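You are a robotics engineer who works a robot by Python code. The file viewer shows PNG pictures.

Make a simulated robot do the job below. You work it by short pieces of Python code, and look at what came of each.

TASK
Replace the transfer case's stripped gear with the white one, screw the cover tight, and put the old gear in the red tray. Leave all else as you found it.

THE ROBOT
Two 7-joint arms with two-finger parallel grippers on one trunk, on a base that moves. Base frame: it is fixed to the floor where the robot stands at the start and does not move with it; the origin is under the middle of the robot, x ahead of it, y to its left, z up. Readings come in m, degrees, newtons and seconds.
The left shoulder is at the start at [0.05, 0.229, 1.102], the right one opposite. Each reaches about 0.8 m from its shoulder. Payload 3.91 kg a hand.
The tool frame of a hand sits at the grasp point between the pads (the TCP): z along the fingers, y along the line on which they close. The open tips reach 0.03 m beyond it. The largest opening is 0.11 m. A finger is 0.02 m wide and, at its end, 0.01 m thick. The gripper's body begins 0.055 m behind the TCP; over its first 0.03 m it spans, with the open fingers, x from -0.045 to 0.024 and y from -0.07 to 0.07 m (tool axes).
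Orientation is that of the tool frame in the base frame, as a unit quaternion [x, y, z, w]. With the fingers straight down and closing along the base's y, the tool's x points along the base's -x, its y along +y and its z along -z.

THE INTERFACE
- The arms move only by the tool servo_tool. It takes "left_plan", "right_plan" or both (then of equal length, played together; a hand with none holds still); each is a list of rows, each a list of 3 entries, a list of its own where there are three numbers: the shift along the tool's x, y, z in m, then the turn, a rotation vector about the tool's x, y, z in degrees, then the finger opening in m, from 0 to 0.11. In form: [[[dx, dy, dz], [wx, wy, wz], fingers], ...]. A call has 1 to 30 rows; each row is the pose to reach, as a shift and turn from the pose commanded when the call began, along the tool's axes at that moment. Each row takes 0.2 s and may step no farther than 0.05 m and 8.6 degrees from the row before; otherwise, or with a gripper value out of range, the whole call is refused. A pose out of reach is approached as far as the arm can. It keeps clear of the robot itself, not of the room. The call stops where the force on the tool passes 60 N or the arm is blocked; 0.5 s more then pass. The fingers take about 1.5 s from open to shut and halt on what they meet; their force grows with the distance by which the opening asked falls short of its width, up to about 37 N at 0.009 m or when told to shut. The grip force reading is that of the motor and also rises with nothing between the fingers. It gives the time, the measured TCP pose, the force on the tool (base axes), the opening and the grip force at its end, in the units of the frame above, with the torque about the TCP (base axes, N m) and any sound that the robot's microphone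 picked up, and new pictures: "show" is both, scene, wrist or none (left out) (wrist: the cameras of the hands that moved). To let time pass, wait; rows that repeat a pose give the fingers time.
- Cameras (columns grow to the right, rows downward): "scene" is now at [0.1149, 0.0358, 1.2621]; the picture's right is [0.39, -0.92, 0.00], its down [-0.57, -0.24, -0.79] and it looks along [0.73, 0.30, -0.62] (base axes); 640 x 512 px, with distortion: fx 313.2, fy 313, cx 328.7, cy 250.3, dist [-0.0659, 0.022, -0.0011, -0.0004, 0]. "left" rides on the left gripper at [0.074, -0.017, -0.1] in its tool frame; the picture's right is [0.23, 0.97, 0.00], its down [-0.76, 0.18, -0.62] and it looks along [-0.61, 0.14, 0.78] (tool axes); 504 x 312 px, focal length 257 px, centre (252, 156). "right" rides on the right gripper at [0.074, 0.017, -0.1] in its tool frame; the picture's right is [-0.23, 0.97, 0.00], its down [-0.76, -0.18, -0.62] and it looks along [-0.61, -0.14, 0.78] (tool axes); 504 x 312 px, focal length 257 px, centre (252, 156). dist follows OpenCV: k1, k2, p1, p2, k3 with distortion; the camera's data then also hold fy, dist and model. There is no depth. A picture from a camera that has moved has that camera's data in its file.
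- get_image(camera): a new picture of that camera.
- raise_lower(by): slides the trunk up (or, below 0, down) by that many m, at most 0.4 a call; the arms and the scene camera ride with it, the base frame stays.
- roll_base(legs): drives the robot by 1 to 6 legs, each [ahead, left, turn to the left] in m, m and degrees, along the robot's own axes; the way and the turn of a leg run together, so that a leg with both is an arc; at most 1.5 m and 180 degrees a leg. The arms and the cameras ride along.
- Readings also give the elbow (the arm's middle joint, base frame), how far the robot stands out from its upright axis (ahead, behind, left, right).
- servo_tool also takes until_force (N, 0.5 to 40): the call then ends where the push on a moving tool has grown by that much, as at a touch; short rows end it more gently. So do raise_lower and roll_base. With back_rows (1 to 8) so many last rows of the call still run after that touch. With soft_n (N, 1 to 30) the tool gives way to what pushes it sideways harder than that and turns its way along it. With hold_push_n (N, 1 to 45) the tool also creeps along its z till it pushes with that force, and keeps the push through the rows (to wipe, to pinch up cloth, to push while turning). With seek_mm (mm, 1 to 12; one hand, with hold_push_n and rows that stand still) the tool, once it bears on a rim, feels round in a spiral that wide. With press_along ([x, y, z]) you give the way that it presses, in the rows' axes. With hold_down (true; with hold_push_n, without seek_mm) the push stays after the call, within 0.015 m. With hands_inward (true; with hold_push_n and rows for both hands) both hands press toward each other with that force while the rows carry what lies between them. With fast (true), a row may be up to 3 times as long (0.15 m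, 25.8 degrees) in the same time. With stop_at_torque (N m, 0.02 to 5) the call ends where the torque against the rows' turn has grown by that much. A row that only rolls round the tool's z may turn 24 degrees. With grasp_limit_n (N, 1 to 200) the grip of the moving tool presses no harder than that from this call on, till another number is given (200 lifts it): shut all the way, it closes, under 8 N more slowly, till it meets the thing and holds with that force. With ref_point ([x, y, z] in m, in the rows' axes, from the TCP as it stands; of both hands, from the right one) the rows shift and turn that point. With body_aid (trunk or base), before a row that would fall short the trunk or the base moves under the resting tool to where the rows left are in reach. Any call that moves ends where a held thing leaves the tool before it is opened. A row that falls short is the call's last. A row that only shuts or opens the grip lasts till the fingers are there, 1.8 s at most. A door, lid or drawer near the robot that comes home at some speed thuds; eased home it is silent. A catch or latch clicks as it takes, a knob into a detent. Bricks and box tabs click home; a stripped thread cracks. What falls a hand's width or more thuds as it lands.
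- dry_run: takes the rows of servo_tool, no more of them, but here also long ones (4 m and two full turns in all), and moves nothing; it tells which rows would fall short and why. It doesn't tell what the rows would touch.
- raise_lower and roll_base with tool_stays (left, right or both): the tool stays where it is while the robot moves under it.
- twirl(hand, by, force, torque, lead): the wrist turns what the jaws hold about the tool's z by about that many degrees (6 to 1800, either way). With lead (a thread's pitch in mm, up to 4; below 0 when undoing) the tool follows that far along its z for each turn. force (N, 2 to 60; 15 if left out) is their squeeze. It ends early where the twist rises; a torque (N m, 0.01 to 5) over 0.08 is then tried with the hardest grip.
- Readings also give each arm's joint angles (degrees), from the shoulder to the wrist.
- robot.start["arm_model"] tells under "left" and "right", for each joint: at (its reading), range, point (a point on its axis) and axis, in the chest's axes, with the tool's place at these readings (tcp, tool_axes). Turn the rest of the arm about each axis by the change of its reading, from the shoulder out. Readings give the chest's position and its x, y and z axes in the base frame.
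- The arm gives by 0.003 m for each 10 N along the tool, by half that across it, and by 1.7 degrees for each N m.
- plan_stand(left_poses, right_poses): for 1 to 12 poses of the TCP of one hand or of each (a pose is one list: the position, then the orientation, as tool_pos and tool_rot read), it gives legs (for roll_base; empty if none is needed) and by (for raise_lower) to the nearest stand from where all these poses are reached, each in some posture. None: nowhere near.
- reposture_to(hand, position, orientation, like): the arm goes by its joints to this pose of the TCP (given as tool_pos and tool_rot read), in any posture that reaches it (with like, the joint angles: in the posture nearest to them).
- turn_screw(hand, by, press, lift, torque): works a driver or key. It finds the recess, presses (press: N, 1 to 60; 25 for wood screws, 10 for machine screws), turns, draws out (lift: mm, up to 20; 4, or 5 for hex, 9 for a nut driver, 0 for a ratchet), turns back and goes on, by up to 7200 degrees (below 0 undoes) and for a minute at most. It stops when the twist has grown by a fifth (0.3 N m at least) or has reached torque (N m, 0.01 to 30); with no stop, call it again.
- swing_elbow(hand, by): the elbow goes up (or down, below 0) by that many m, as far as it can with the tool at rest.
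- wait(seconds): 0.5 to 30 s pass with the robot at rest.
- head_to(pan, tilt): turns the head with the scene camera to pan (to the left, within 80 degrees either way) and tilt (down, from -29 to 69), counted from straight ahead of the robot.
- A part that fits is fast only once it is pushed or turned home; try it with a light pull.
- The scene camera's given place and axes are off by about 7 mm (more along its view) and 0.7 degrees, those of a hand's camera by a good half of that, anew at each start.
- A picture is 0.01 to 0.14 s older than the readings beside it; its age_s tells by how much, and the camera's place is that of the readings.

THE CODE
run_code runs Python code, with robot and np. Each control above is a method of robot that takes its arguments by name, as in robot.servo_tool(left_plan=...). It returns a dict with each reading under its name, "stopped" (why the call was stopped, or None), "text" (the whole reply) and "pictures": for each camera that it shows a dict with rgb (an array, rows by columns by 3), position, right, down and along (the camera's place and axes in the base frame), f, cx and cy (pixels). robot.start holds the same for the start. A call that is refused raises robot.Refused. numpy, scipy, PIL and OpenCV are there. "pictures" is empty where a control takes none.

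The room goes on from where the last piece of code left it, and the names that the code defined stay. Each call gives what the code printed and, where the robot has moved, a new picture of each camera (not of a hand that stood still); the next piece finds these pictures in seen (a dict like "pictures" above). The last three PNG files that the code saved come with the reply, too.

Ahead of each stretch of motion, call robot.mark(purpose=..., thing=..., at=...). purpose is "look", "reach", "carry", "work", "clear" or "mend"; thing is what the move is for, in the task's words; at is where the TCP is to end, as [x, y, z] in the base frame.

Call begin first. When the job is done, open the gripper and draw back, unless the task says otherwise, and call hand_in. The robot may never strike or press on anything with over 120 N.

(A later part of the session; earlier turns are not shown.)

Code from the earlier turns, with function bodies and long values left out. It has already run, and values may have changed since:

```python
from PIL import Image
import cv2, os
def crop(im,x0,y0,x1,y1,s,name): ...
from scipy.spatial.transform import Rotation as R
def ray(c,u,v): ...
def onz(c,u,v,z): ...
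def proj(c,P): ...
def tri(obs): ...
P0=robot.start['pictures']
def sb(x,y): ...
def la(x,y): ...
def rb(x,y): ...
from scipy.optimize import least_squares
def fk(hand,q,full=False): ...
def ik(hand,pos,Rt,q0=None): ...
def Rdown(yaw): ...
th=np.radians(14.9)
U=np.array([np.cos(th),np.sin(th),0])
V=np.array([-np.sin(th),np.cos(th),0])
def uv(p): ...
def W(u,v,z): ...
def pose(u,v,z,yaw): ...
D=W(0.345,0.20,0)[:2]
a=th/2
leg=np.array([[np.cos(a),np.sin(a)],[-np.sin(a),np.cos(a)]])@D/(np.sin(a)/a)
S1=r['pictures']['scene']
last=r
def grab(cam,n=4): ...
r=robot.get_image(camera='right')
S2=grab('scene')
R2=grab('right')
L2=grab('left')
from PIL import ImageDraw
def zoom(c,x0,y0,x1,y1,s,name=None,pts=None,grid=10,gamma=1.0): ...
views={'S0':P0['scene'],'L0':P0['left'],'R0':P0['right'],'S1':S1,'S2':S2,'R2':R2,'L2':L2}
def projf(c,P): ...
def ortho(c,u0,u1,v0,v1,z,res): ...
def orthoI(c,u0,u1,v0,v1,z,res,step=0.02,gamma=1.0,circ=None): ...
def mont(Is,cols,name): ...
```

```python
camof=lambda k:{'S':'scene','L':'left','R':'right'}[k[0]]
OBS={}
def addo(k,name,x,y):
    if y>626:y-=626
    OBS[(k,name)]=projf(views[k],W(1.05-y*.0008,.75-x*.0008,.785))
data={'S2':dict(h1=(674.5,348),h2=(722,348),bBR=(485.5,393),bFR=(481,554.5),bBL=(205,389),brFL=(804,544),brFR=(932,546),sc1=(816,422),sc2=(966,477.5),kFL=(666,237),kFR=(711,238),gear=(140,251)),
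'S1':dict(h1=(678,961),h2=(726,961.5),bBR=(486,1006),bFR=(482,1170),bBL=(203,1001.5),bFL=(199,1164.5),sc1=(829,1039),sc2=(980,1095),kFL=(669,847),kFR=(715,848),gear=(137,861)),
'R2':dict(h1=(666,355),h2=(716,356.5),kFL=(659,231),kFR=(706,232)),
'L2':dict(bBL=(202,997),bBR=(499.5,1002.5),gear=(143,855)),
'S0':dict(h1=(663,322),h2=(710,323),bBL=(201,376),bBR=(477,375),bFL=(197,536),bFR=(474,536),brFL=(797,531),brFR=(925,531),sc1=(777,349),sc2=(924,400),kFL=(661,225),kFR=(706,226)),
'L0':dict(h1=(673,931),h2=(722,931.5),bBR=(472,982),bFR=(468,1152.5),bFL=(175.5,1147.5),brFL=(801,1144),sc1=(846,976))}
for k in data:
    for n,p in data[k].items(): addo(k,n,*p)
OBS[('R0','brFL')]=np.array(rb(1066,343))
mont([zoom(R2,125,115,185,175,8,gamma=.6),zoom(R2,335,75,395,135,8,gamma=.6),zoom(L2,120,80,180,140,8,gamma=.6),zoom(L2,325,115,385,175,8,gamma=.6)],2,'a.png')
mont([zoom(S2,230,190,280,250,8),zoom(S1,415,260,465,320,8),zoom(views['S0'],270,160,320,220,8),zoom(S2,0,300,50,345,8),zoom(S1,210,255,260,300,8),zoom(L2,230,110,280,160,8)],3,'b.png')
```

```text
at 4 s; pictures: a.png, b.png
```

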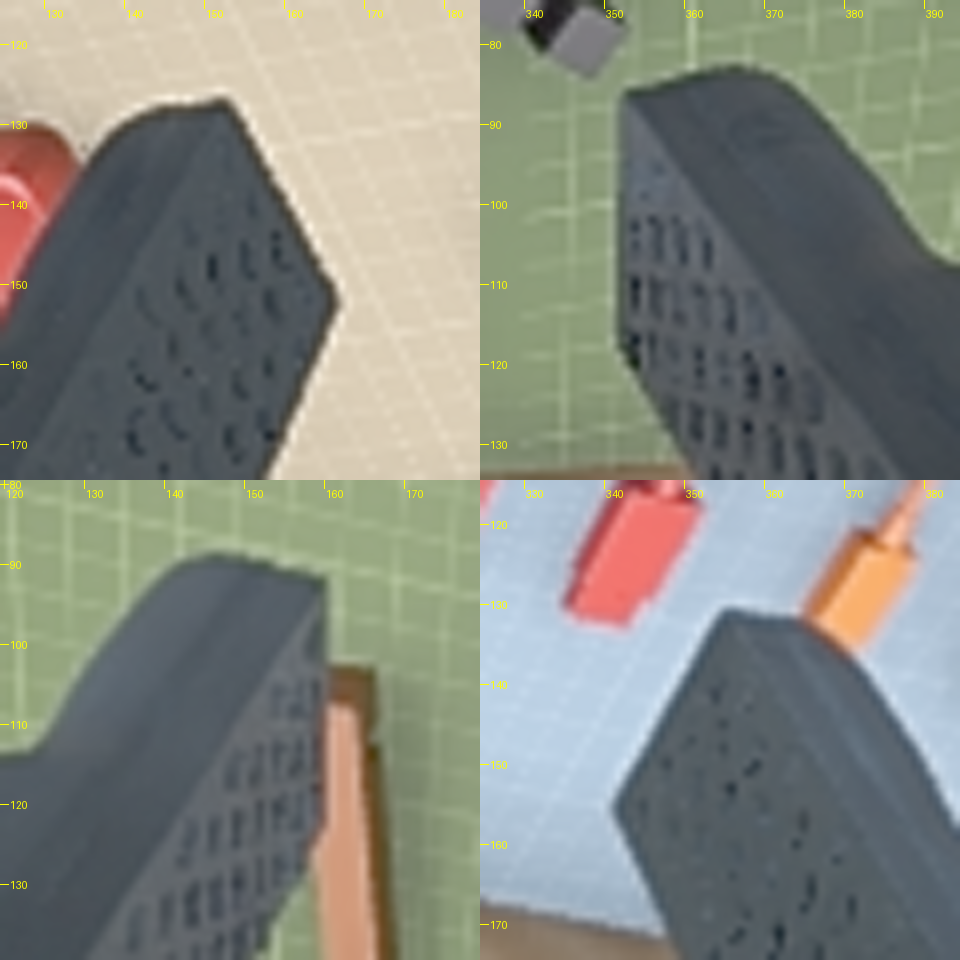

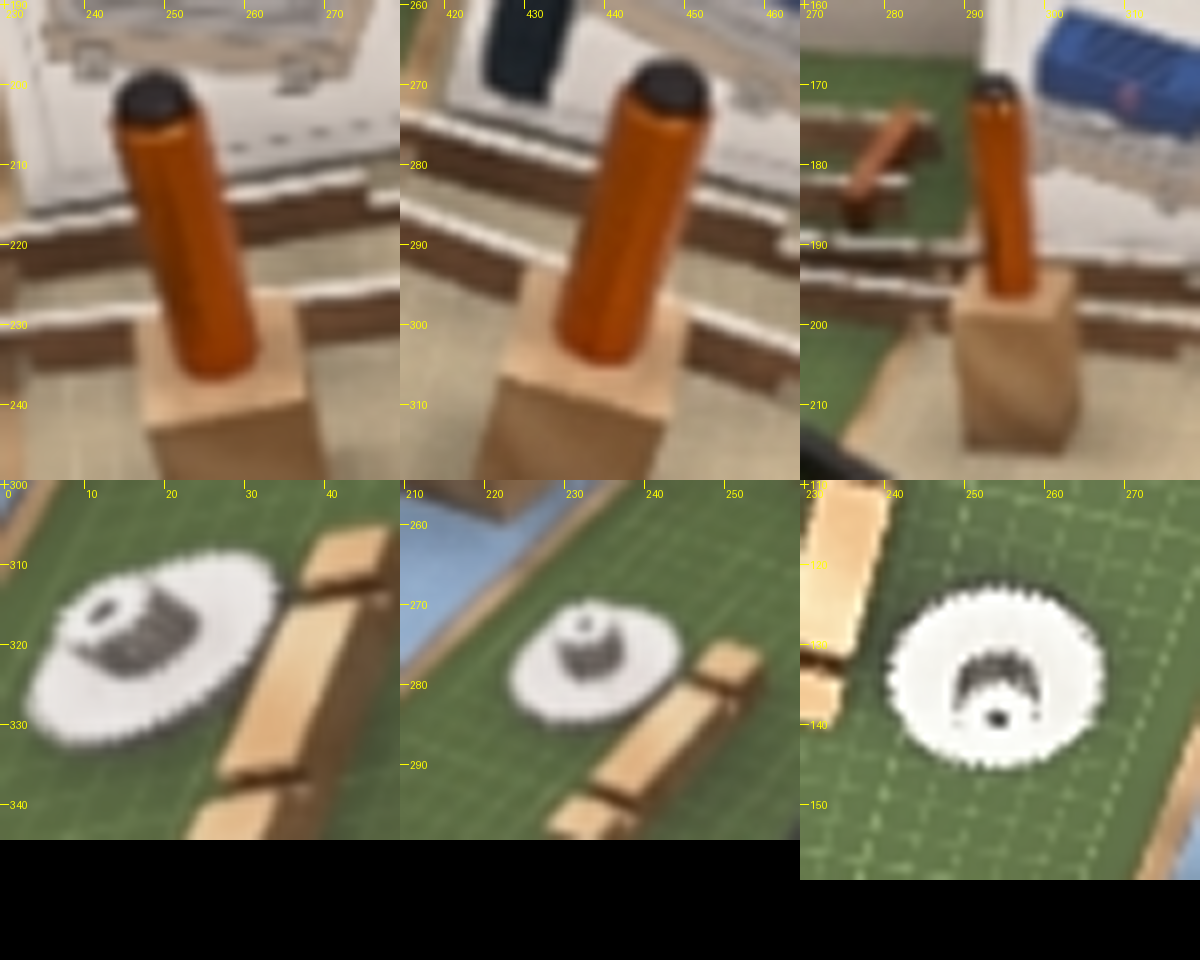

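```python
def orthn(M):
    u,s,vt=np.linalg.svd(M);return u@vt
MNT={'right':(np.array([.074,.017,-.1]),orthn(np.array([[-0.2272,0.9738,0],[-0.7620,-0.1775,-0.6228],[-0.6064,-0.1418,0.7824]]).T)),
     'left':(np.array([.074,-.017,-.1]),orthn(np.array([[0.2272,0.9738,0],[-0.7620,0.1775,-0.6228],[-0.6064,0.1418,0.7824]]).T))}
def corr(c,m,e=None):
    A=orthn(np.array([c['right'],c['down'],c['along']]).T);p=np.array(c['position'])+A@m[:3];A=A@R.from_rotvec(m[3:]).as_matrix()
    if e is not None: p=p+e[:3];A=R.from_rotvec(e[3:]).as_matrix()@A
    d=dict(c);d.update(position=p,right=A[:,0],down=A[:,1],along=A[:,2]);return d
def toolcam(h,m=None):
    p,A=MNT[h];c=dict(position=p,right=A[:,0],down=A[:,1],along=A[:,2],f=257.1,cx=252.,cy=156.)
    return corr(c,ME[h] if m is None else m)
FING={'right':[((1,-1),(152.6,126.4)),((-1,-1),(166.7,151.7)),((1,1),(351.8,85.5)),((-1,1),(351.0,117.5))],
      'left':[((1,-1),(159.7,91.4)),((-1,-1),(159.7,122.0)),((1,1),(354.3,129.8)),((-1,1),(340.4,154.8))]}
for k,p in dict(S2=(248.8,200.7),S1=(447.9,269.4),S0=(293.6,169.7),R2=(301.0,161.3)).items(): OBS[(k,'cap')]=np.array(p)
for k,p in dict(S2=(12.3,315.9),S1=(232.6,272.4),L2=(254.2,139.3)).items(): OBS[(k,'gear')]=np.array(p)
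for k,p in dict(S2=(247.7,243.0),S1=(426.8,306.2),S0=(288.8,199.2),R2=(305.7,109.8)).items(): OBS[(k,'kTL')]=np.array(p)
for k,p in dict(S2=(268.2,239.3),S1=(448.0,311.8),S0=(301.7,199.2),R2=(277.7,115.1)).items(): OBS[(k,'kTR')]=np.array(p)
ME={k:np.zeros(6) for k in('scene','left','right')};VE={};LM={};VSIG={}
def BA(verbose=True):
    global ME,VE,LM,FP,COV
    vs=sorted({k for k,n in OBS});ns=sorted({n for k,n in OBS if sum(1 for kk,nn in OBS if nn==n)>1})
    for n in ns:
        if n not in LM: LM[n]=tri([(views[k],*OBS[(k,nn)]) for k,nn in OBS if nn==n])[0]
    cs=['scene','left','right']
    x0=np.r_[np.concatenate([ME[c] for c in cs]),np.concatenate([VE.get(k,np.zeros(6)) for k in vs]),np.concatenate([LM[n] for n in ns]),.01,.055,.03]
    per={k:[n for n in ns if (k,n) in OBS] for k in vs}
    def un(x):
        me={c:x[6*i:6*i+6] for i,c in enumerate(cs)};ve={k:x[18+6*i:24+6*i] for i,k in enumerate(vs)};o=18+6*len(vs)
        return me,ve,{n:x[o+3*i:o+3*i+3] for i,n in enumerate(ns)},x[-3:]
    def f(x,rep=False):
        me,ve,lm,fp=un(x);r=[]
        r.append(me['scene']/np.array([.005,.005,.008,.01,.01,.01]))
        for h in('left','right'):
            r.append(me[h]/np.array([.003,.003,.005,.006,.006,.006]))
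            c=toolcam(h,me[h]);e=np.array([projf(c,np.array([s[0]*fp[0],s[1]*fp[1],fp[2]]))-p for s,p in FING[h]]);r.append(e.ravel()/.4)
            if rep:print(h,'fing',np.round(e.ravel(),1))
        r.append((fp-np.array([.01,.055,.03]))/np.array([.001,.0003,.0007]))
        for k in vs:
            sp=VSIG.get(k,.001)
            r.append(ve[k]/np.array([sp]*3+[.001]*3))
            if not per[k]:continue
            c=corr(views[k],me[camof(k)],ve[k]);e=projf(c,np.array([lm[n] for n in per[k]]))-np.array([OBS[(k,n)] for n in per[k]]);r.append(e.ravel()/.4)
            if rep:print(k,{n:round(float(np.hypot(*ee)),1) for n,ee in zip(per[k],e)})
        return np.concatenate(r)
    s=least_squares(f,x0,x_scale=1e-3,loss='soft_l1',f_scale=2)
    ME,VE,lm,FP=un(s.x);LM.update(lm)
    sd=un(np.sqrt(np.diag(np.linalg.inv(s.jac.T@s.jac))))
    if verbose:
        f(s.x,True)
        for c in cs:print(c,ME[c][:3]*1000,np.degrees(ME[c][3:]))
        print('fp',FP)
    for n in ns:print(n,np.round(uv(LM[n])*1000,1),np.round(sd[2][n]*1000,1))
def CV(k): return corr(views[k],ME[camof(k)],VE.get(k))
BA()
```

```text
left fing [ 0.1 -0.1 -0.1  0.1 -0.1 -0.   0.   0.1]
right fing [ 0.1 -0.2 -0.   0.1 -0.2  0.2  0.2 -0.2]
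L0 {'bBR': 0.1, 'bFL': 0.1, 'bFR': 0.3, 'brFL': 0.1, 'h1': 0.3, 'h2': 0.1, 'sc1': 0.3}
L2 {'bBL': 0.1, 'bBR': 0.1, 'gear': 0.1}
R0 {'brFL': 0.1}
R2 {'cap': 0.3, 'h1': 0.2, 'h2': 0.1, 'kFL': 0.1, 'kFR': 0.2, 'kTL': 0.4, 'kTR': 0.2}
S0 {'bBL': 0.1, 'bBR': 0.3, 'bFL': 0.1, 'bFR': 0.4, 'brFL': 0.2, 'brFR': 0.1, 'cap': 0.3, 'h1': 0.2, 'h2': 0.2, 'kFL': 0.3, 'kFR': 0.5, 'kTL': 0.7, 'kTR': 0.7, 'sc1': 0.3, 'sc2': 0.1}
S1 {'bBL': 0.2, 'bBR': 0.1, 'bFL': 0.1, 'bFR': 0.1, 'cap': 0.8, 'gear': 0.1, 'h1': 0.1, 'h2': 0.1, 'kFL': 0.4, 'kFR': 0.5, 'kTL': 0.2, 'kTR': 0.3, 'sc1': 0.2, 'sc2': 0.1}
S2 {'bBL': 0.0, 'bBR': 0.2, 'bFR': 0.0, 'brFL': 0.1, 'brFR': 0.1, 'cap': 0.4, 'gear': 0.1, 'h1': 0.2, 'h2': 0.0, 'kFL': 0.1, 'kFR': 0.3, 'kTL': 0.4, 'kTR': 0.1, 'sc1': 0.1, 'sc2': 0.1}
scene [-1.1349 -1.0825 -2.6195] [ 0.1204 -0.3566  0.9457]
left [-4.4001 -2.889   1.4704] [0.5228 0.1011 0.6809]
right [ 1.0197 -2.2092  4.0782] [-0.0147  0.0806 -0.3478]
fp [0.0094 0.0551 0.0298]
bBL [739.1 583.8 805.2] [1.4 1.4 2.3]
bBR [731.9 362.6 806.2] [1.3 1.2 1.8]
bFL [612.6 586.9 806.2] [1.4 2.5 2.8]
bFR [605.9 366.4 806.5] [1.2 1.2 2.2]
brFL [613.7 115.7 798.5] [1.4 1.1 1.9]
brFR [610.6  16.1 798.8] [1.6 1.3 2.4]
cap [875.4 203.3 928.9] [2.5 1.2 2.7]
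gear [837.9 625.3 816.3] [1.9 2.  2.8]
h1 [760.2 214.8 812. ] [1.4 1.1 2. ]
h2 [759.5 178.5 811.6] [1.4 1.1 2. ]
kFL [857.5 221.6 798.5] [2.1 1.3 2.7]
kFR [857.5 185.9 797.1] [2.1 1.2 2.7]
kTL [858.4 222.1 850.9] [2.1 1.2 2.6]
kTR [857.1 185.8 852.1] [2.1 1.2 2.6]
sc1 [674.7 115.2 858.9] [1.5 1.1 2. ]
sc2 [635.1  14.8 859.7] [1.5 1.2 2.1]
at 4 s; pictures: none, as the robot has not moved
```

```python
from scipy.spatial.transform import Slerp
LOG=[]
def log(r):
    global last
    if 'right_tool_pos' in r: last=r;LOG.append({k:v for k,v in r.items() if k!='pictures'})
    return r
log(last)
def chest():
    return np.mean([l['chest position'] for l in LOG],0),orthn(np.mean([np.array(l['chest axes']).T for l in LOG],0))
def fkw(h,l):
    cp,cA=chest();p,A=fk(h,l[h+'_joint angles']);return cp+cA@p,cA@A
def est(h,l=None):
    l=l or last;p,A=fkw(h,l);q=np.array(l[h+'_joint angles']);ws=[];dp=[];dr=[];sn=set()
    for m in LOG:
        key=tuple(m[h+'_tool_pos'])
        if key in sn: continue
        sn.add(key)
        w=np.exp(-np.sum(((np.array(m[h+'_joint angles'])-q)*np.array([1,1,1,1,1,1,.3]))**2)/(2*20**2))
        if w<1e-3:continue
        pm,Am=fkw(h,m);ws.append(w);dp.append(np.array(m[h+'_tool_pos'])-pm);dr.append(R.from_matrix(R.from_quat(m[h+'_tool_rot']).as_matrix()@Am.T).as_rotvec())
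    return p+np.average(dp,0,ws),R.from_rotvec(np.average(dr,0,ws)).as_matrix()@orthn(A)
def Rd(yaw): return Rdown(14.9+yaw)
def status(h):
    p,A=est(h);x=uv(-A[:,0]);print(h,'uvz',np.round(uv(p)*1000,1),'raw',np.round(uv(np.array(last[h+'_tool_pos']))*1000,1),'yaw %.1f'%np.degrees(np.arctan2(x[1],x[0])),'zaxis',np.round(uv(A[:,2]),4),'F',np.round(uv(np.array(last[h+'_wrist_force'])),1),'T',last[h+'_torque'],'w',last[h+'_width'],'g',last[h+'_grasp_force'],'q',last[h+'_joint angles'],'chestz',last['chest position'][2],'stop',last['stopped'])
GRIP={'left':.11,'right':.11}
def mkrows(h,wps,A1=None,g=None,vmax=.04,wmax=7.5,blend=.03,nmin=2,gspan=(0,1),rspan=(0,1),start=None):
    p0,A0=start or est(h);pts=[p0]+[np.array(w,float) for w in wps]
    path=[pts[0]]
    for i in range(1,len(pts)-1):
        a,b,c=pts[i-1],pts[i],pts[i+1];la_,lc=np.linalg.norm(b-a),np.linalg.norm(c-b);d=min(blend,la_/2,lc/2)
        s,e=b+(a-b)/la_*d,b+(c-b)/lc*d
        for t in np.linspace(0,1,12):path.append((1-t)**2*s+2*t*(1-t)*b+t*t*e)
    path.append(pts[-1]);path=np.array(path);cl=np.r_[0,np.cumsum(np.linalg.norm(np.diff(path,axis=0),axis=1))];Lg=cl[-1]
    rv=np.zeros(3) if A1 is None else np.degrees(R.from_matrix(A0.T@A1).as_rotvec())
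    g0=GRIP[h];g=g0 if g is None else g
    n=nmin
    while True:
        t=np.arange(0,n+1)/n;s=t-0.6*np.sin(2*np.pi*t)/(2*np.pi)
        sr=np.clip((s-rspan[0])/(rspan[1]-rspan[0]),0,1)
        if np.diff(s).max()*Lg<=vmax and np.diff(sr).max()*np.linalg.norm(rv)<=wmax:break
        n+=1
    rows=[]
    for k in range(1,n+1):
        p=np.array([np.interp(s[k]*Lg,cl,path[:,j]) for j in range(3)]);sg=np.clip((t[k]-gspan[0])/(gspan[1]-gspan[0]),0,1)
        rows.append([[float(x) for x in A0.T@(p-p0)],[float(x) for x in rv*sr[k]],float(g0+(g-g0)*sg)])
    return rows
def run(h,rows,**kw):
    r=log(robot.servo_tool(**{h+'_plan':rows},**kw));GRIP[h]=rows[-1][2];status(h);return r
def go(h,wps,A1=None,g=None,kw=None,**k): return run(h,mkrows(h,wps,A1,g,**k),**(kw or {}))
def mark(p,t,at): robot.mark(purpose=p,thing=t,at=[float(x) for x in at])
def snap(h,key=None,n=4):
    c=grab(h,n)
    if h!='scene':
        p,A=est(h);mp,mA=MNT[h];B=A@mA
        c['rawpos']=c['position'];c['position']=p+A@mp;c['tool']=(p,A);c['log']=LOG[-1]
        if key:VSIG[key]=.0006
    if key:views[key]=c
    return corr(c,ME[h])
status('right');status('left')
tgt=W(.8755,.2037,.975)
rows=mkrows('right',[tgt],Rd(-20),.06)
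print(robot.dry_run(right_plan=rows)['text'])
mark('reach','screwdriver',W(.8755,.2037,.897))
run('right',rows)
c=snap('right','R3')
q=projf(c,LM['cap']);print(q)
zoom(c,int(q[0])-60,int(q[1])-85,int(q[0])+60,int(q[1])+35,8,'a.png',pts=[projf(c,LM[n]) for n in('cap','kTL','kTR','kFL','kFR')],gamma=.8)
```

```text
right uvz [ 760.1  174.7 1050.6] raw [ 760.1  174.7 1050.6] yaw 0.0 zaxis [ 0.0003  0.002  -1.    ] F [-0.  -0.4 -0.1] T [0.0, -0.04, -0.01] w 0.1101 g 0.1 q [91.3, 15.0, -65.9, 95.1, -86.4, 114.3, -98.9] chestz 1.1009 stop None
left uvz [ 675.8  587.3 1073.1] raw [ 675.8  587.3 1073.1] yaw 0.0 zaxis [ 0.002  -0.0003 -1.    ] F [ 0.5 -0.2 -0.6] T [0.01, 0.01, -0.01] w 0.1102 g 0.1 q [1.0, 110.5, 17.7, 114.7, 116.6, -97.3, 29.5] chestz 1.1009 stop None
every row is in reach
right uvz [873.6 201.5 974.6] raw [873.4 201.3 974.6] yaw -20.1 zaxis [-0.0029 -0.0006 -1.    ] F [0.  0.  0.3] T [0.0, -0.01, -0.05] w 0.0604 g 0.1 q [93.7, 5.7, -83.5, 64.1, -89.4, 97.9, -101.3] chestz 1.1004 stop None
[254.7855 109.6832]
at 6 s; pictures: scene, right, a.png
```

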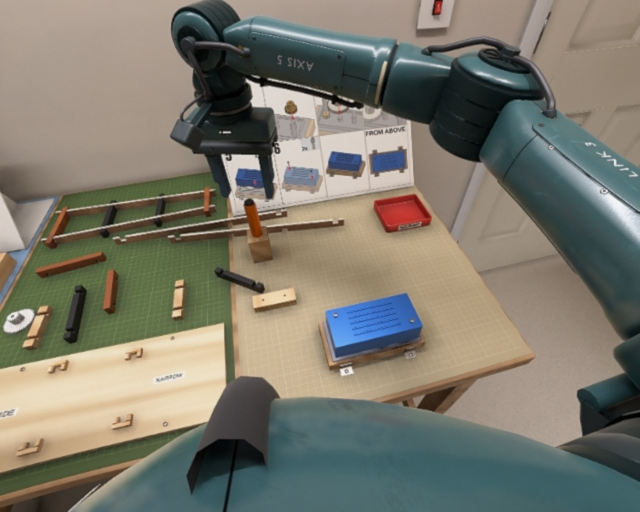

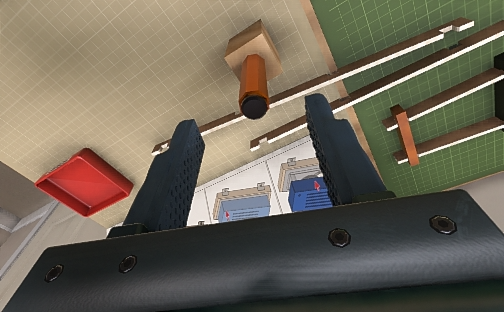

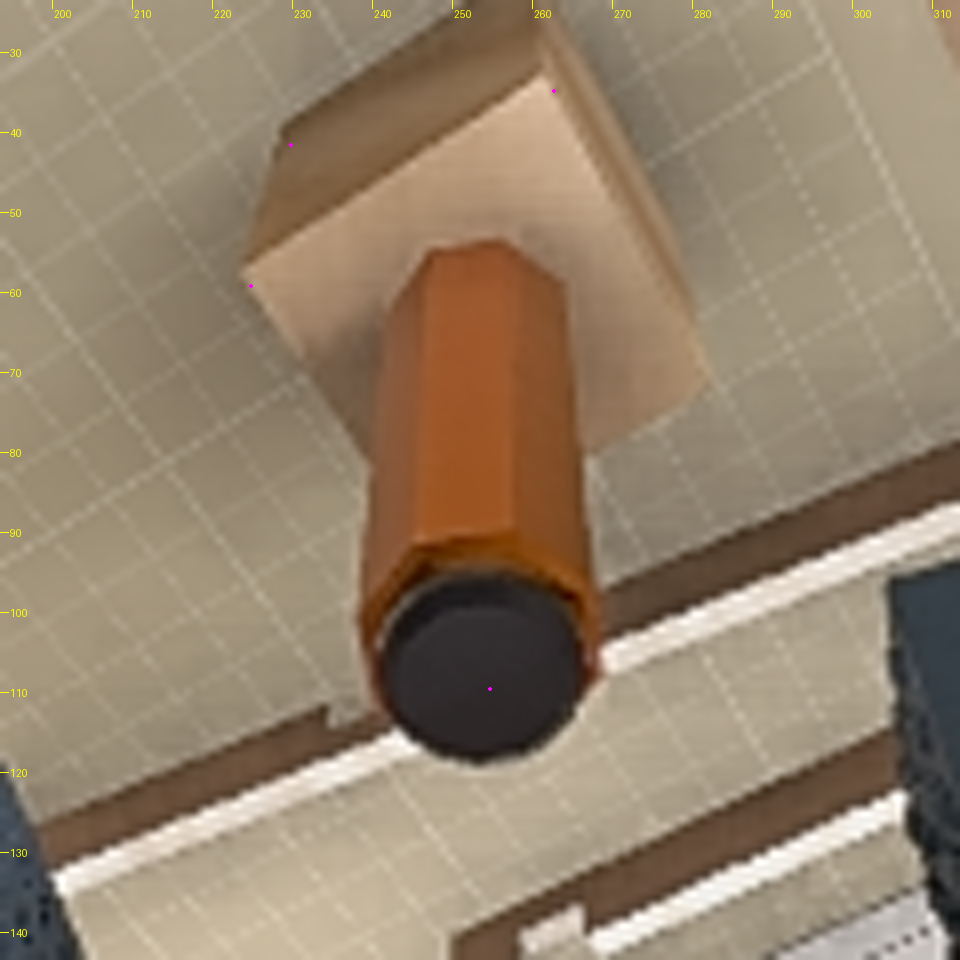

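```python
def obs(k,**d):
    for n,p in d.items(): OBS[(k,n)]=np.array(p,float)
obs('R3',cap=(253.9,108.6),kTR=(223.4,57.3),kTL=(261.8,32.2),kFR=(228.6,39.5))
BA()
c=CV('R3')
for a,b,z in [((245.3,90.8),(257.6,89.5),.920),((247,54.2),(256,53.0),.852),((257.6,89.5),(268,97.2),.92),((256,53),(264,58.8),.852)]:
    A_,B_=uv(onz(c,*a,z)),uv(onz(c,*b,z));d=B_-A_;print(A_,B_,np.linalg.norm(d),np.degrees(np.arctan2(d[1],d[0]))-90)
mont([orthoI(c,.85,.90,.18,.23,z,.0001,.005,.7) for z in(.9285,.921,.8515)],3,'a.png')
S3=snap('scene');zoom(S3,265,70,415,200,7,'b.png')
```

```text
left fing [ 0.1 -0.1 -0.1  0.1 -0.1 -0.   0.   0.1]
right fing [ 0.  -0.2 -0.   0.1 -0.2  0.2  0.1 -0.2]
L0 {'bBR': 0.0, 'bFL': 0.1, 'bFR': 0.3, 'brFL': 0.1, 'h1': 0.3, 'h2': 0.1, 'sc1': 0.3}
L2 {'bBL': 0.1, 'bBR': 0.1, 'gear': 0.1}
R0 {'brFL': 0.1}
R2 {'cap': 0.3, 'h1': 0.1, 'h2': 0.1, 'kFL': 0.1, 'kFR': 0.4, 'kTL': 0.2, 'kTR': 0.1}
R3 {'cap': 0.2, 'kFR': 0.1, 'kTL': 0.2, 'kTR': 0.0}
S0 {'bBL': 0.1, 'bBR': 0.4, 'bFL': 0.1, 'bFR': 0.3, 'brFL': 0.2, 'brFR': 0.2, 'cap': 0.4, 'h1': 0.2, 'h2': 0.1, 'kFL': 0.3, 'kFR': 0.4, 'kTL': 0.8, 'kTR': 0.8, 'sc1': 0.2, 'sc2': 0.1}
S1 {'bBL': 0.1, 'bBR': 0.1, 'bFL': 0.1, 'bFR': 0.1, 'cap': 0.9, 'gear': 0.1, 'h1': 0.1, 'h2': 0.1, 'kFL': 0.4, 'kFR': 0.5, 'kTL': 0.2, 'kTR': 0.3, 'sc1': 0.2, 'sc2': 0.1}
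S2 {'bBL': 0.0, 'bBR': 0.2, 'bFR': 0.0, 'brFL': 0.1, 'brFR': 0.1, 'cap': 0.3, 'gear': 0.1, 'h1': 0.1, 'h2': 0.0, 'kFL': 0.1, 'kFR': 0.2, 'kTL': 0.4, 'kTR': 0.1, 'sc1': 0.1, 'sc2': 0.1}
scene [-1.2939 -0.8647 -2.8182] [ 0.1584 -0.3845  0.9493]
left [-4.4438 -2.9163  1.4349] [0.513  0.1164 0.6801]
right [ 0.7428 -2.2281  4.0688] [-0.0236  0.1779 -0.3382]
fp [0.0095 0.0551 0.0298]
bBL [738.5 583.7 806.2] [1.2 1.3 2.3]
bBR [731.5 362.8 806.9] [1.1 1.  1.7]
bFL [612.  586.6 807.3] [1.3 2.3 2.7]
bFR [605.4 366.5 807.5] [1.1 1.1 2.1]
brFL [613.4 116.2 799.2] [1.2 0.9 1.8]
brFR [610.3  16.7 799.6] [1.5 1.1 2.3]
cap [874.3 203.5 929.9] [1.2 0.6 1.9]
gear [837.1 625.  817.4] [1.7 1.9 2.7]
h1 [759.4 215.1 813.1] [1.  0.8 1.8]
h2 [758.7 178.9 812.7] [1.  0.8 1.8]
kFL [856.2 222.  800. ] [1.6 1.  2.4]
kFR [855.3 186.5 799.5] [1.1 0.8 2. ]
kTL [856.4 222.5 852.8] [1.  0.7 2. ]
kTR [855.3 186.2 854. ] [1.  0.7 1.9]
sc1 [674.1 115.7 859.7] [1.3 0.8 1.9]
sc2 [634.7  15.5 860.5] [1.3 1.  2. ]
[0.8656 0.2028 0.92  ] [0.869  0.2097 0.92  ] 0.007661426434446437 -26.35550144696318
[0.8642 0.2035 0.852 ] [0.8674 0.2103 0.852 ] 0.007464708565628095 -25.40417126960999
[0.869  0.2097 0.92  ] [0.8769 0.2125 0.92  ] 0.008375404197878657 -70.56554111694105
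[0.8674 0.2103 0.852 ] [0.8749 0.2134 0.852 ] 0.008169831551290549 -67.66888123124548
at 6 s; pictures: a.png, b.png
```

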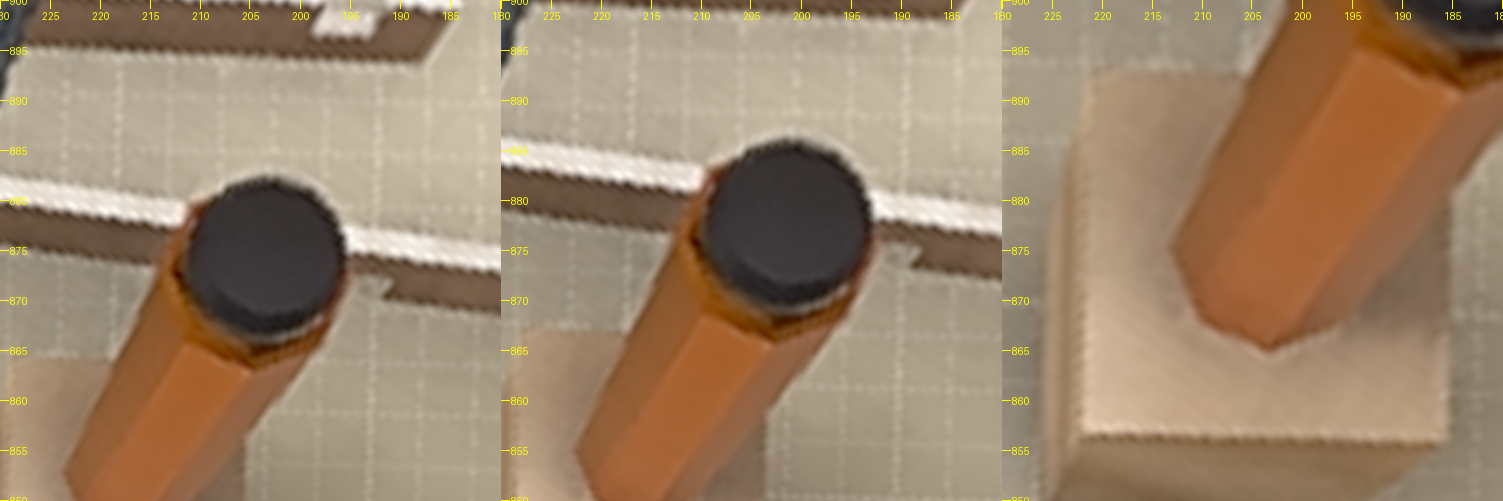

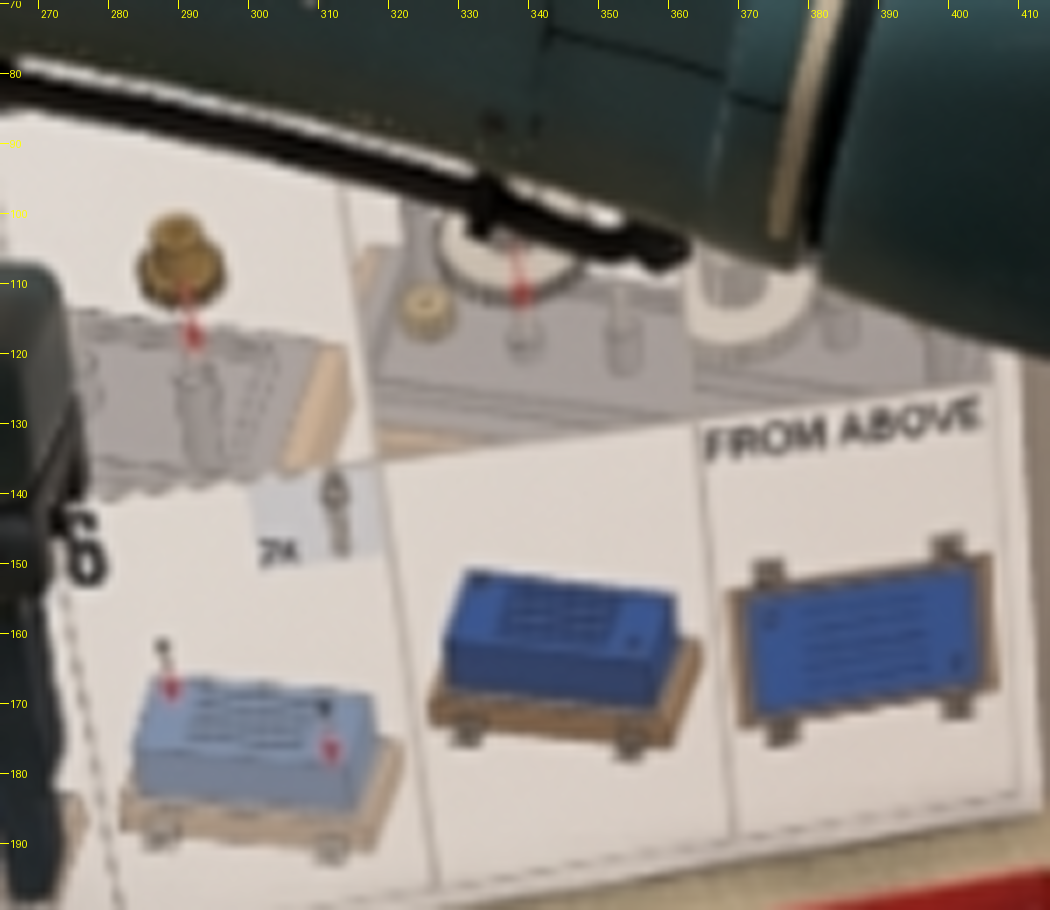

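```python
l0=dict(LOG[0]);l0.update({'left_tool_pos':[0.5038,0.7402,1.0732],'right_tool_pos':[0.688,0.3635,1.0513],'chest position':[0.2792,0.2797,1.1019],'right_joint angles':[91.3,15.0,-65.9,95.0,-86.3,114.3,-98.9]});LOG.insert(0,l0)
print(VE['R3'][:3]*1000, uv(est('right')[0]))
p_true=views['R3']['tool'][0]+VE['R3'][:3]
DRV=W(.8742,.2038,.900)
mark('reach','screwdriver',DRV)
go('right',[DRV],Rd(-24.5),.036,vmax=.025,start=(p_true,est('right')[1]),gspan=(0.2,1))
c=snap('right','R4')
zoom(c,180,40,340,240,5,'a.png',pts=[projf(c,LM[n]) for n in('cap','kTL','kTR','kFL','kFR')]+[projf(toolcam('right'),np.array([0,0,z])) for z in(0,.03,.046)],gamma=.7)
```

```text
[ 0.3248 -0.0118 -0.098 ] [0.8735 0.2017 0.9746]
right uvz [874.  204.2 900.8] raw [873.4 205.  900.6] yaw -24.6 zaxis [ 0.005  -0.0032 -1.    ] F [ 1.   0.6 -0.5] T [0.0, 0.0, -0.01] w 0.036 g 0.1 q [87.2, 6.0, -87.4, 65.3, -93.8, 91.0, -96.3] chestz 1.1004 stop None
at 7 s; pictures: scene, right, a.png
```

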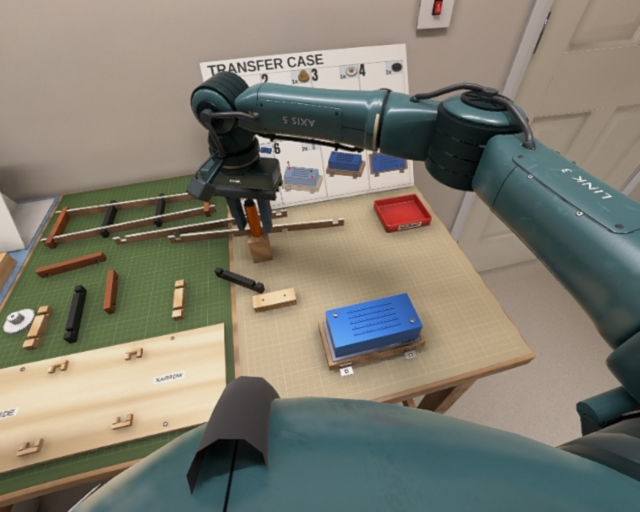

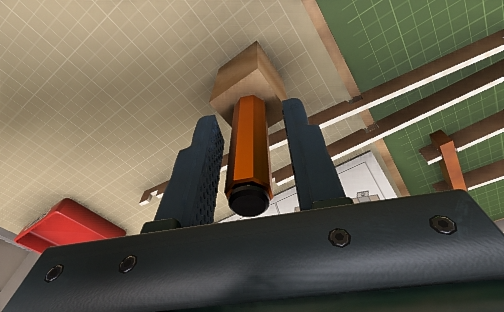

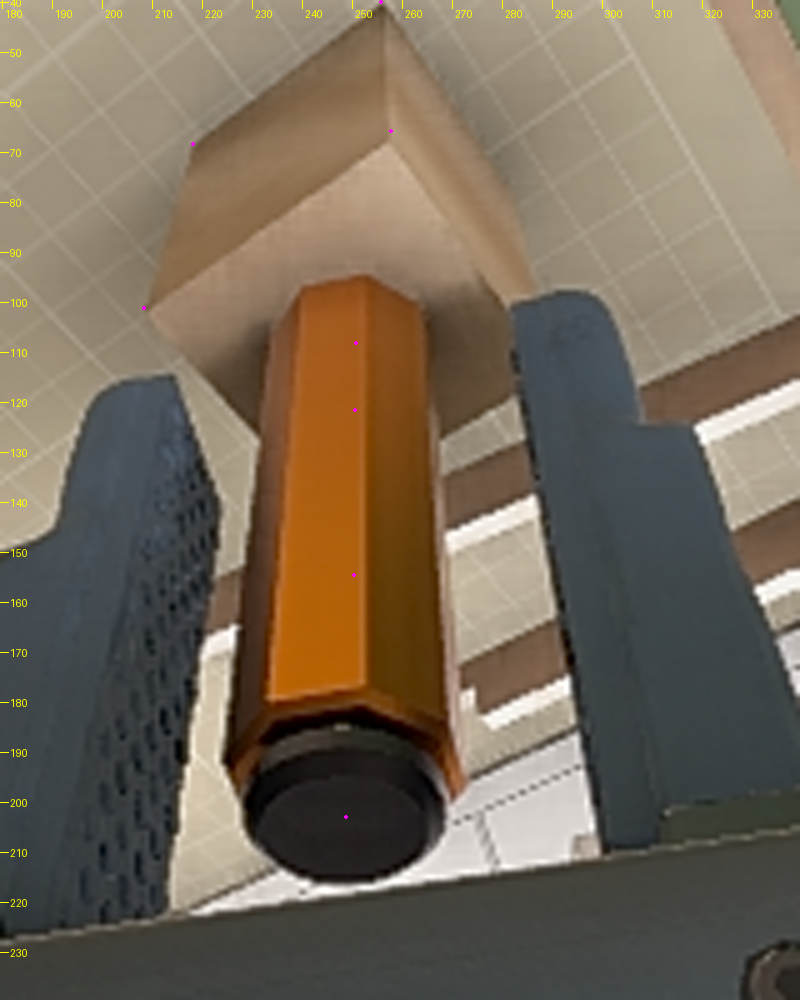

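```python
obs('R4',cap=(248.7,203.7),kTR=(208.8,102.0),kTL=(257.7,67.2),kFR=(218.2,68.6),kFL=(255.8,40.5))
def grip(h,g,**kw): return run(h,[[[0,0,0],[0,0,0],float(g)]],**kw)
grip('right',0.0)
DRV_POSE=est('right');DRV_LOG=LOG[-1];c=snap('right','R5')
if 0.013<last['right_width']<0.022:
    t=W(.6741,.1157,.980)
    mark('carry','screwdriver',t)
    rows=mkrows('right',[DRV_POSE[0]+[0,0,.09],t],Rd(-90),rspan=(.25,1),blend=.025)
    print(robot.dry_run(right_plan=rows)['text'],len(rows))
    run('right',rows)
    c=snap('right','R6')
    zoom(c,200,10,310,120,8,'a.png',pts=[projf(c,LM[n]) for n in('sc1',)]+[projf(toolcam('right'),np.array([0,0,z])) for z in(.08,.09,.1)],gamma=.9)
```

```text
right uvz [873.8 204.4 900.7] raw [873.5 205.  900.5] yaw -24.6 zaxis [ 0.0052 -0.0028 -1.    ] F [ 0.6 -0.1  0.7] T [-0.01, -0.03, 0.01] w 0.018 g 37.0 q [87.2, 6.0, -87.4, 65.3, -93.8, 91.0, -96.3] chestz 1.1004 stop None
every row is in reach 19
right uvz [675.5 116.  980.9] raw [675.4 116.  980.8] yaw -89.9 zaxis [-0.0014 -0.0008 -1.    ] F [-0.1  0.9  0.3] T [0.01, -0.02, 0.02] w 0.018 g 37.2 q [94.1, 32.8, -79.9, 123.3, -80.3, 98.3, 1.4] chestz 1.1004 stop None
at 12 s; pictures: scene, right, a.png
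```

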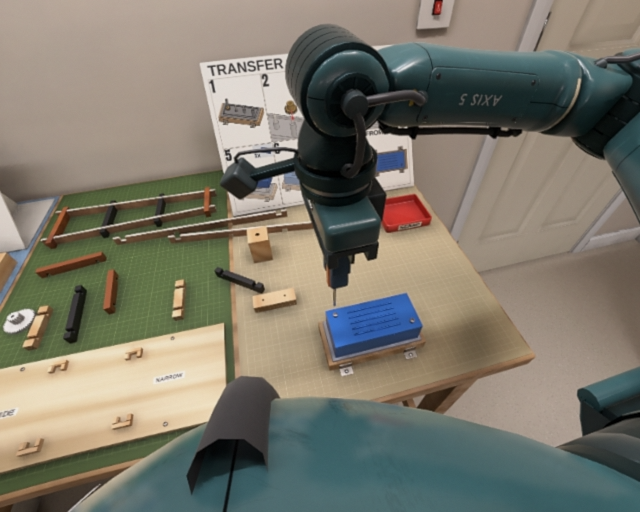

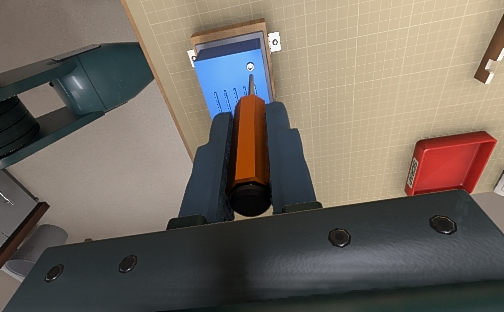

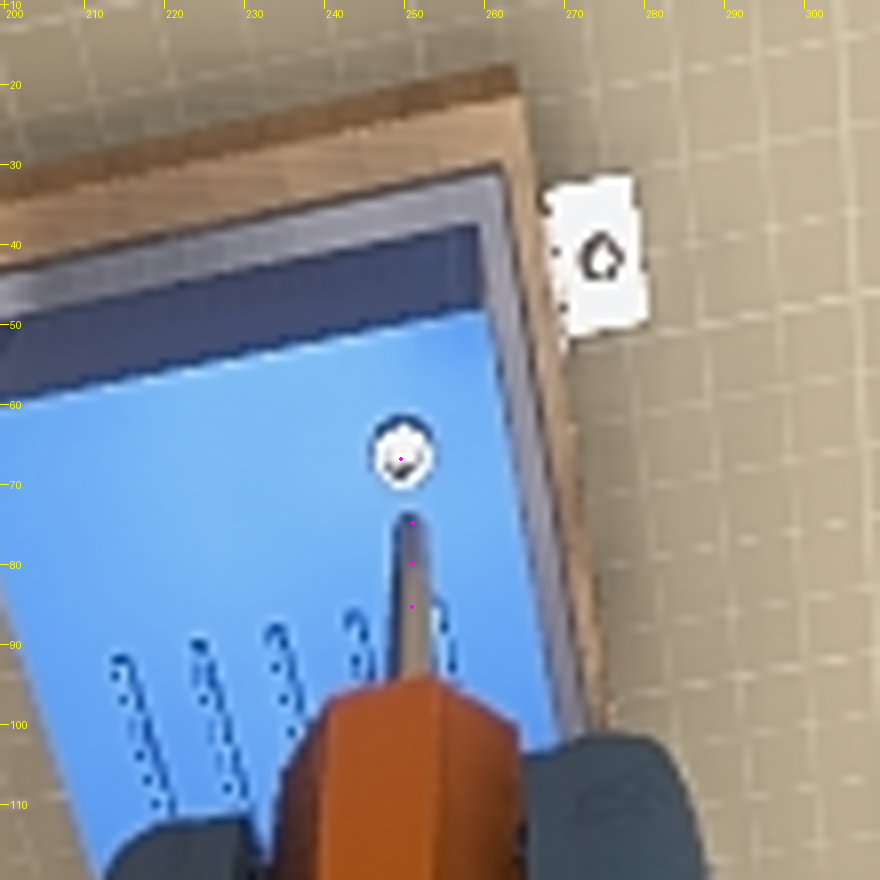

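```python
S4=snap('scene')
obs('R6',sc1=(249.6,66.7))
BA(False)
S4=corr(grab('scene',6),ME['scene']);S4c=dict(CV('S2'));S4c['rgb']=S4['rgb']
p,A=est('right')
mont([zoom(S4c,315,280,355,325,14,pts=[projf(S4c,p+A@np.array([0,0,z])) for z in(.08,.09,.1)]+[projf(S4c,LM['sc1'])]),zoom(views['R6'],175,40,215,85,14,pts=[projf(CV('R6'),LM['brFL'])]),zoom(S4c,240,220,280,265,14)],3,'a.png')
zoom(S4c,205,75,300,140,10,'b.png')
print(VE['R6'])
```

```text
bBL [738.7 583.6 806.1] [1.1 1.3 2.1]
bBR [731.7 362.7 806.9] [1.  0.9 1.6]
bFL [612.2 586.6 807.2] [1.2 2.3 2.6]
bFR [605.6 366.4 807.5] [0.9 1.  2. ]
brFL [613.5 116.1 799.2] [1.  0.7 1.7]
brFR [610.4  16.6 799.6] [1.3 0.9 2.1]
cap [874.5 203.4 929.8] [0.8 0.4 1.3]
gear [837.3 625.  817.3] [1.6 1.9 2.5]
h1 [759.6 215.  813. ] [0.9 0.6 1.7]
h2 [758.9 178.8 812.7] [0.9 0.6 1.7]
kFL [856.4 221.9 800. ] [0.8 0.5 1.7]
kFR [855.6 186.4 799.3] [0.8 0.6 1.6]
kTL [856.8 222.3 852.8] [0.8 0.5 1.6]
kTR [855.7 186.1 853.7] [0.8 0.5 1.5]
sc1 [674.2 115.6 859.8] [0.6 0.6 1.4]
sc2 [634.8  15.4 860.5] [1.1 0.8 1.8]
[ 0.0001 -0.0001  0.     -0.     -0.      0.    ]
at 12 s; pictures: a.png, b.png
```

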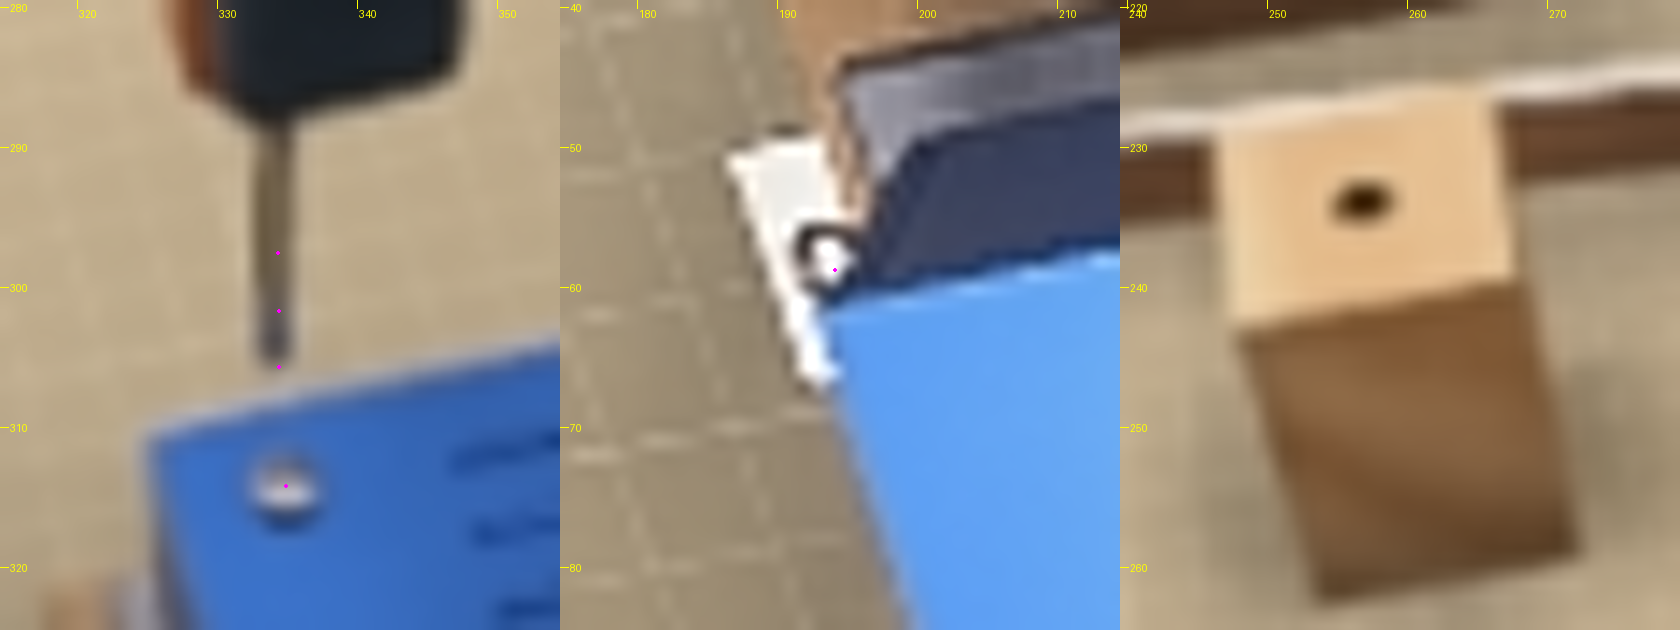

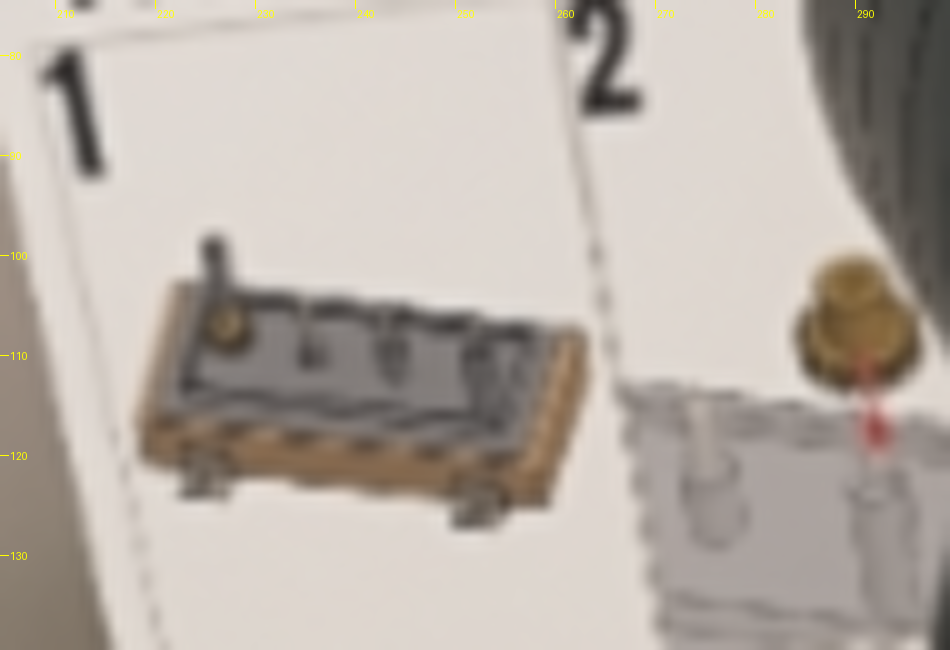

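```python
TIP=np.array([.0005,-.0003,.099])
def tip(h='right'):
    p,A=est(h);return p+A@TIP
A=Rd(-90);t=LM['sc1']+[0,0,.006]-A@TIP
mark('work','cover screw',t)
go('right',[t],A,vmax=.01)
c=snap('right','R7');I1=zoom(c,225,50,275,100,12,pts=[projf(c,LM['sc1'])])
print(uv(tip()-LM['sc1']))
if np.linalg.norm((tip()-LM['sc1'])[:2])<.0015:
    r=log(robot.turn_screw(hand='right',by=-1080,press=10,lift=4));print(r['text']);status('right')
    c=snap('right','R8');I2=zoom(c,225,50,275,100,12,pts=[projf(c,LM['sc1'])])
    S4c['rgb']=grab('scene')['rgb']
    mont([I1,I2,zoom(S4c,310,280,360,330,12,pts=[projf(S4c,LM['sc1']+[0,0,z]) for z in(0,.005,.01)])],3,'a.png')
```

```text
right uvz [673.6 115.7 965.2] raw [673.2 115.8 965.3] yaw -89.9 zaxis [-0.0013 -0.0013 -1.    ] F [-0.5 -0.9  0.3] T [0.01, 0.04, 0.0] w 0.018 g 37.3 q [92.4, 33.1, -81.3, 124.3, -82.7, 97.1, 1.6] chestz 1.1004 stop None
[-0.0011  0.0005  0.0064]
t: 67.1
left_tool_pos: [0.5021, 0.7413, 1.0733]
left_tool_rot: [-0.13, 0.991, 0.0, 0.001]
left_wrist_force: [0.2, -0.5, -1.0]
left_torque: [0.01, -0.05, -0.03]
left_width: 0.1102
left_grasp_force: 0.1
left_joint angles: [1.0, 110.9, 18.0, 114.3, 117.0, -97.5, 29.3]
left_elbow: [0.2133, 0.797, 1.217]
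right_tool_pos: [0.6214, 0.285, 0.9634]
right_tool_rot: [-0.538, 0.843, 0.007, 0.002]
right_wrist_force: [0.3, 0.4, -0.4]
right_torque: [0.03, -0.01, -0.02]
right_width: 0.018
right_grasp_force: 37.0
right_joint angles: [87.7, 32.7, -76.2, 124.3, -84.5, 100.7, -138.2]
right_elbow: [0.6885, -0.0061, 1.0934]
trunk travel left (down, up): [-0.318, 0.185]
robot x, y, heading: [0.2792, 0.2796, 15.0]
stands out: [0.39, 0.295, 0.588, 0.443]
chest position: [0.28, 0.2802, 1.0999]
chest axes: [[0.9665, 0.2567, -0.0001], [-0.2567, 0.9665, 0.0], [0.0001, 0.0, 1.0]]
head pan, tilt: [-15.0, 48.1]
turned: -462.0
right uvz [674.  115.8 964.5] raw [673.8 115.6 963.4] yaw 50.2 zaxis [-0.0005  0.0145 -0.9999] F [ 0.4  0.3 -0.4] T [0.03, -0.01, -0.02] w 0.018 g 37.0 q [87.7, 32.7, -76.2, 124.3, -84.5, 100.7, -138.2] chestz 1.0999 stop None
at 67 s; pictures: scene, right, a.png
```

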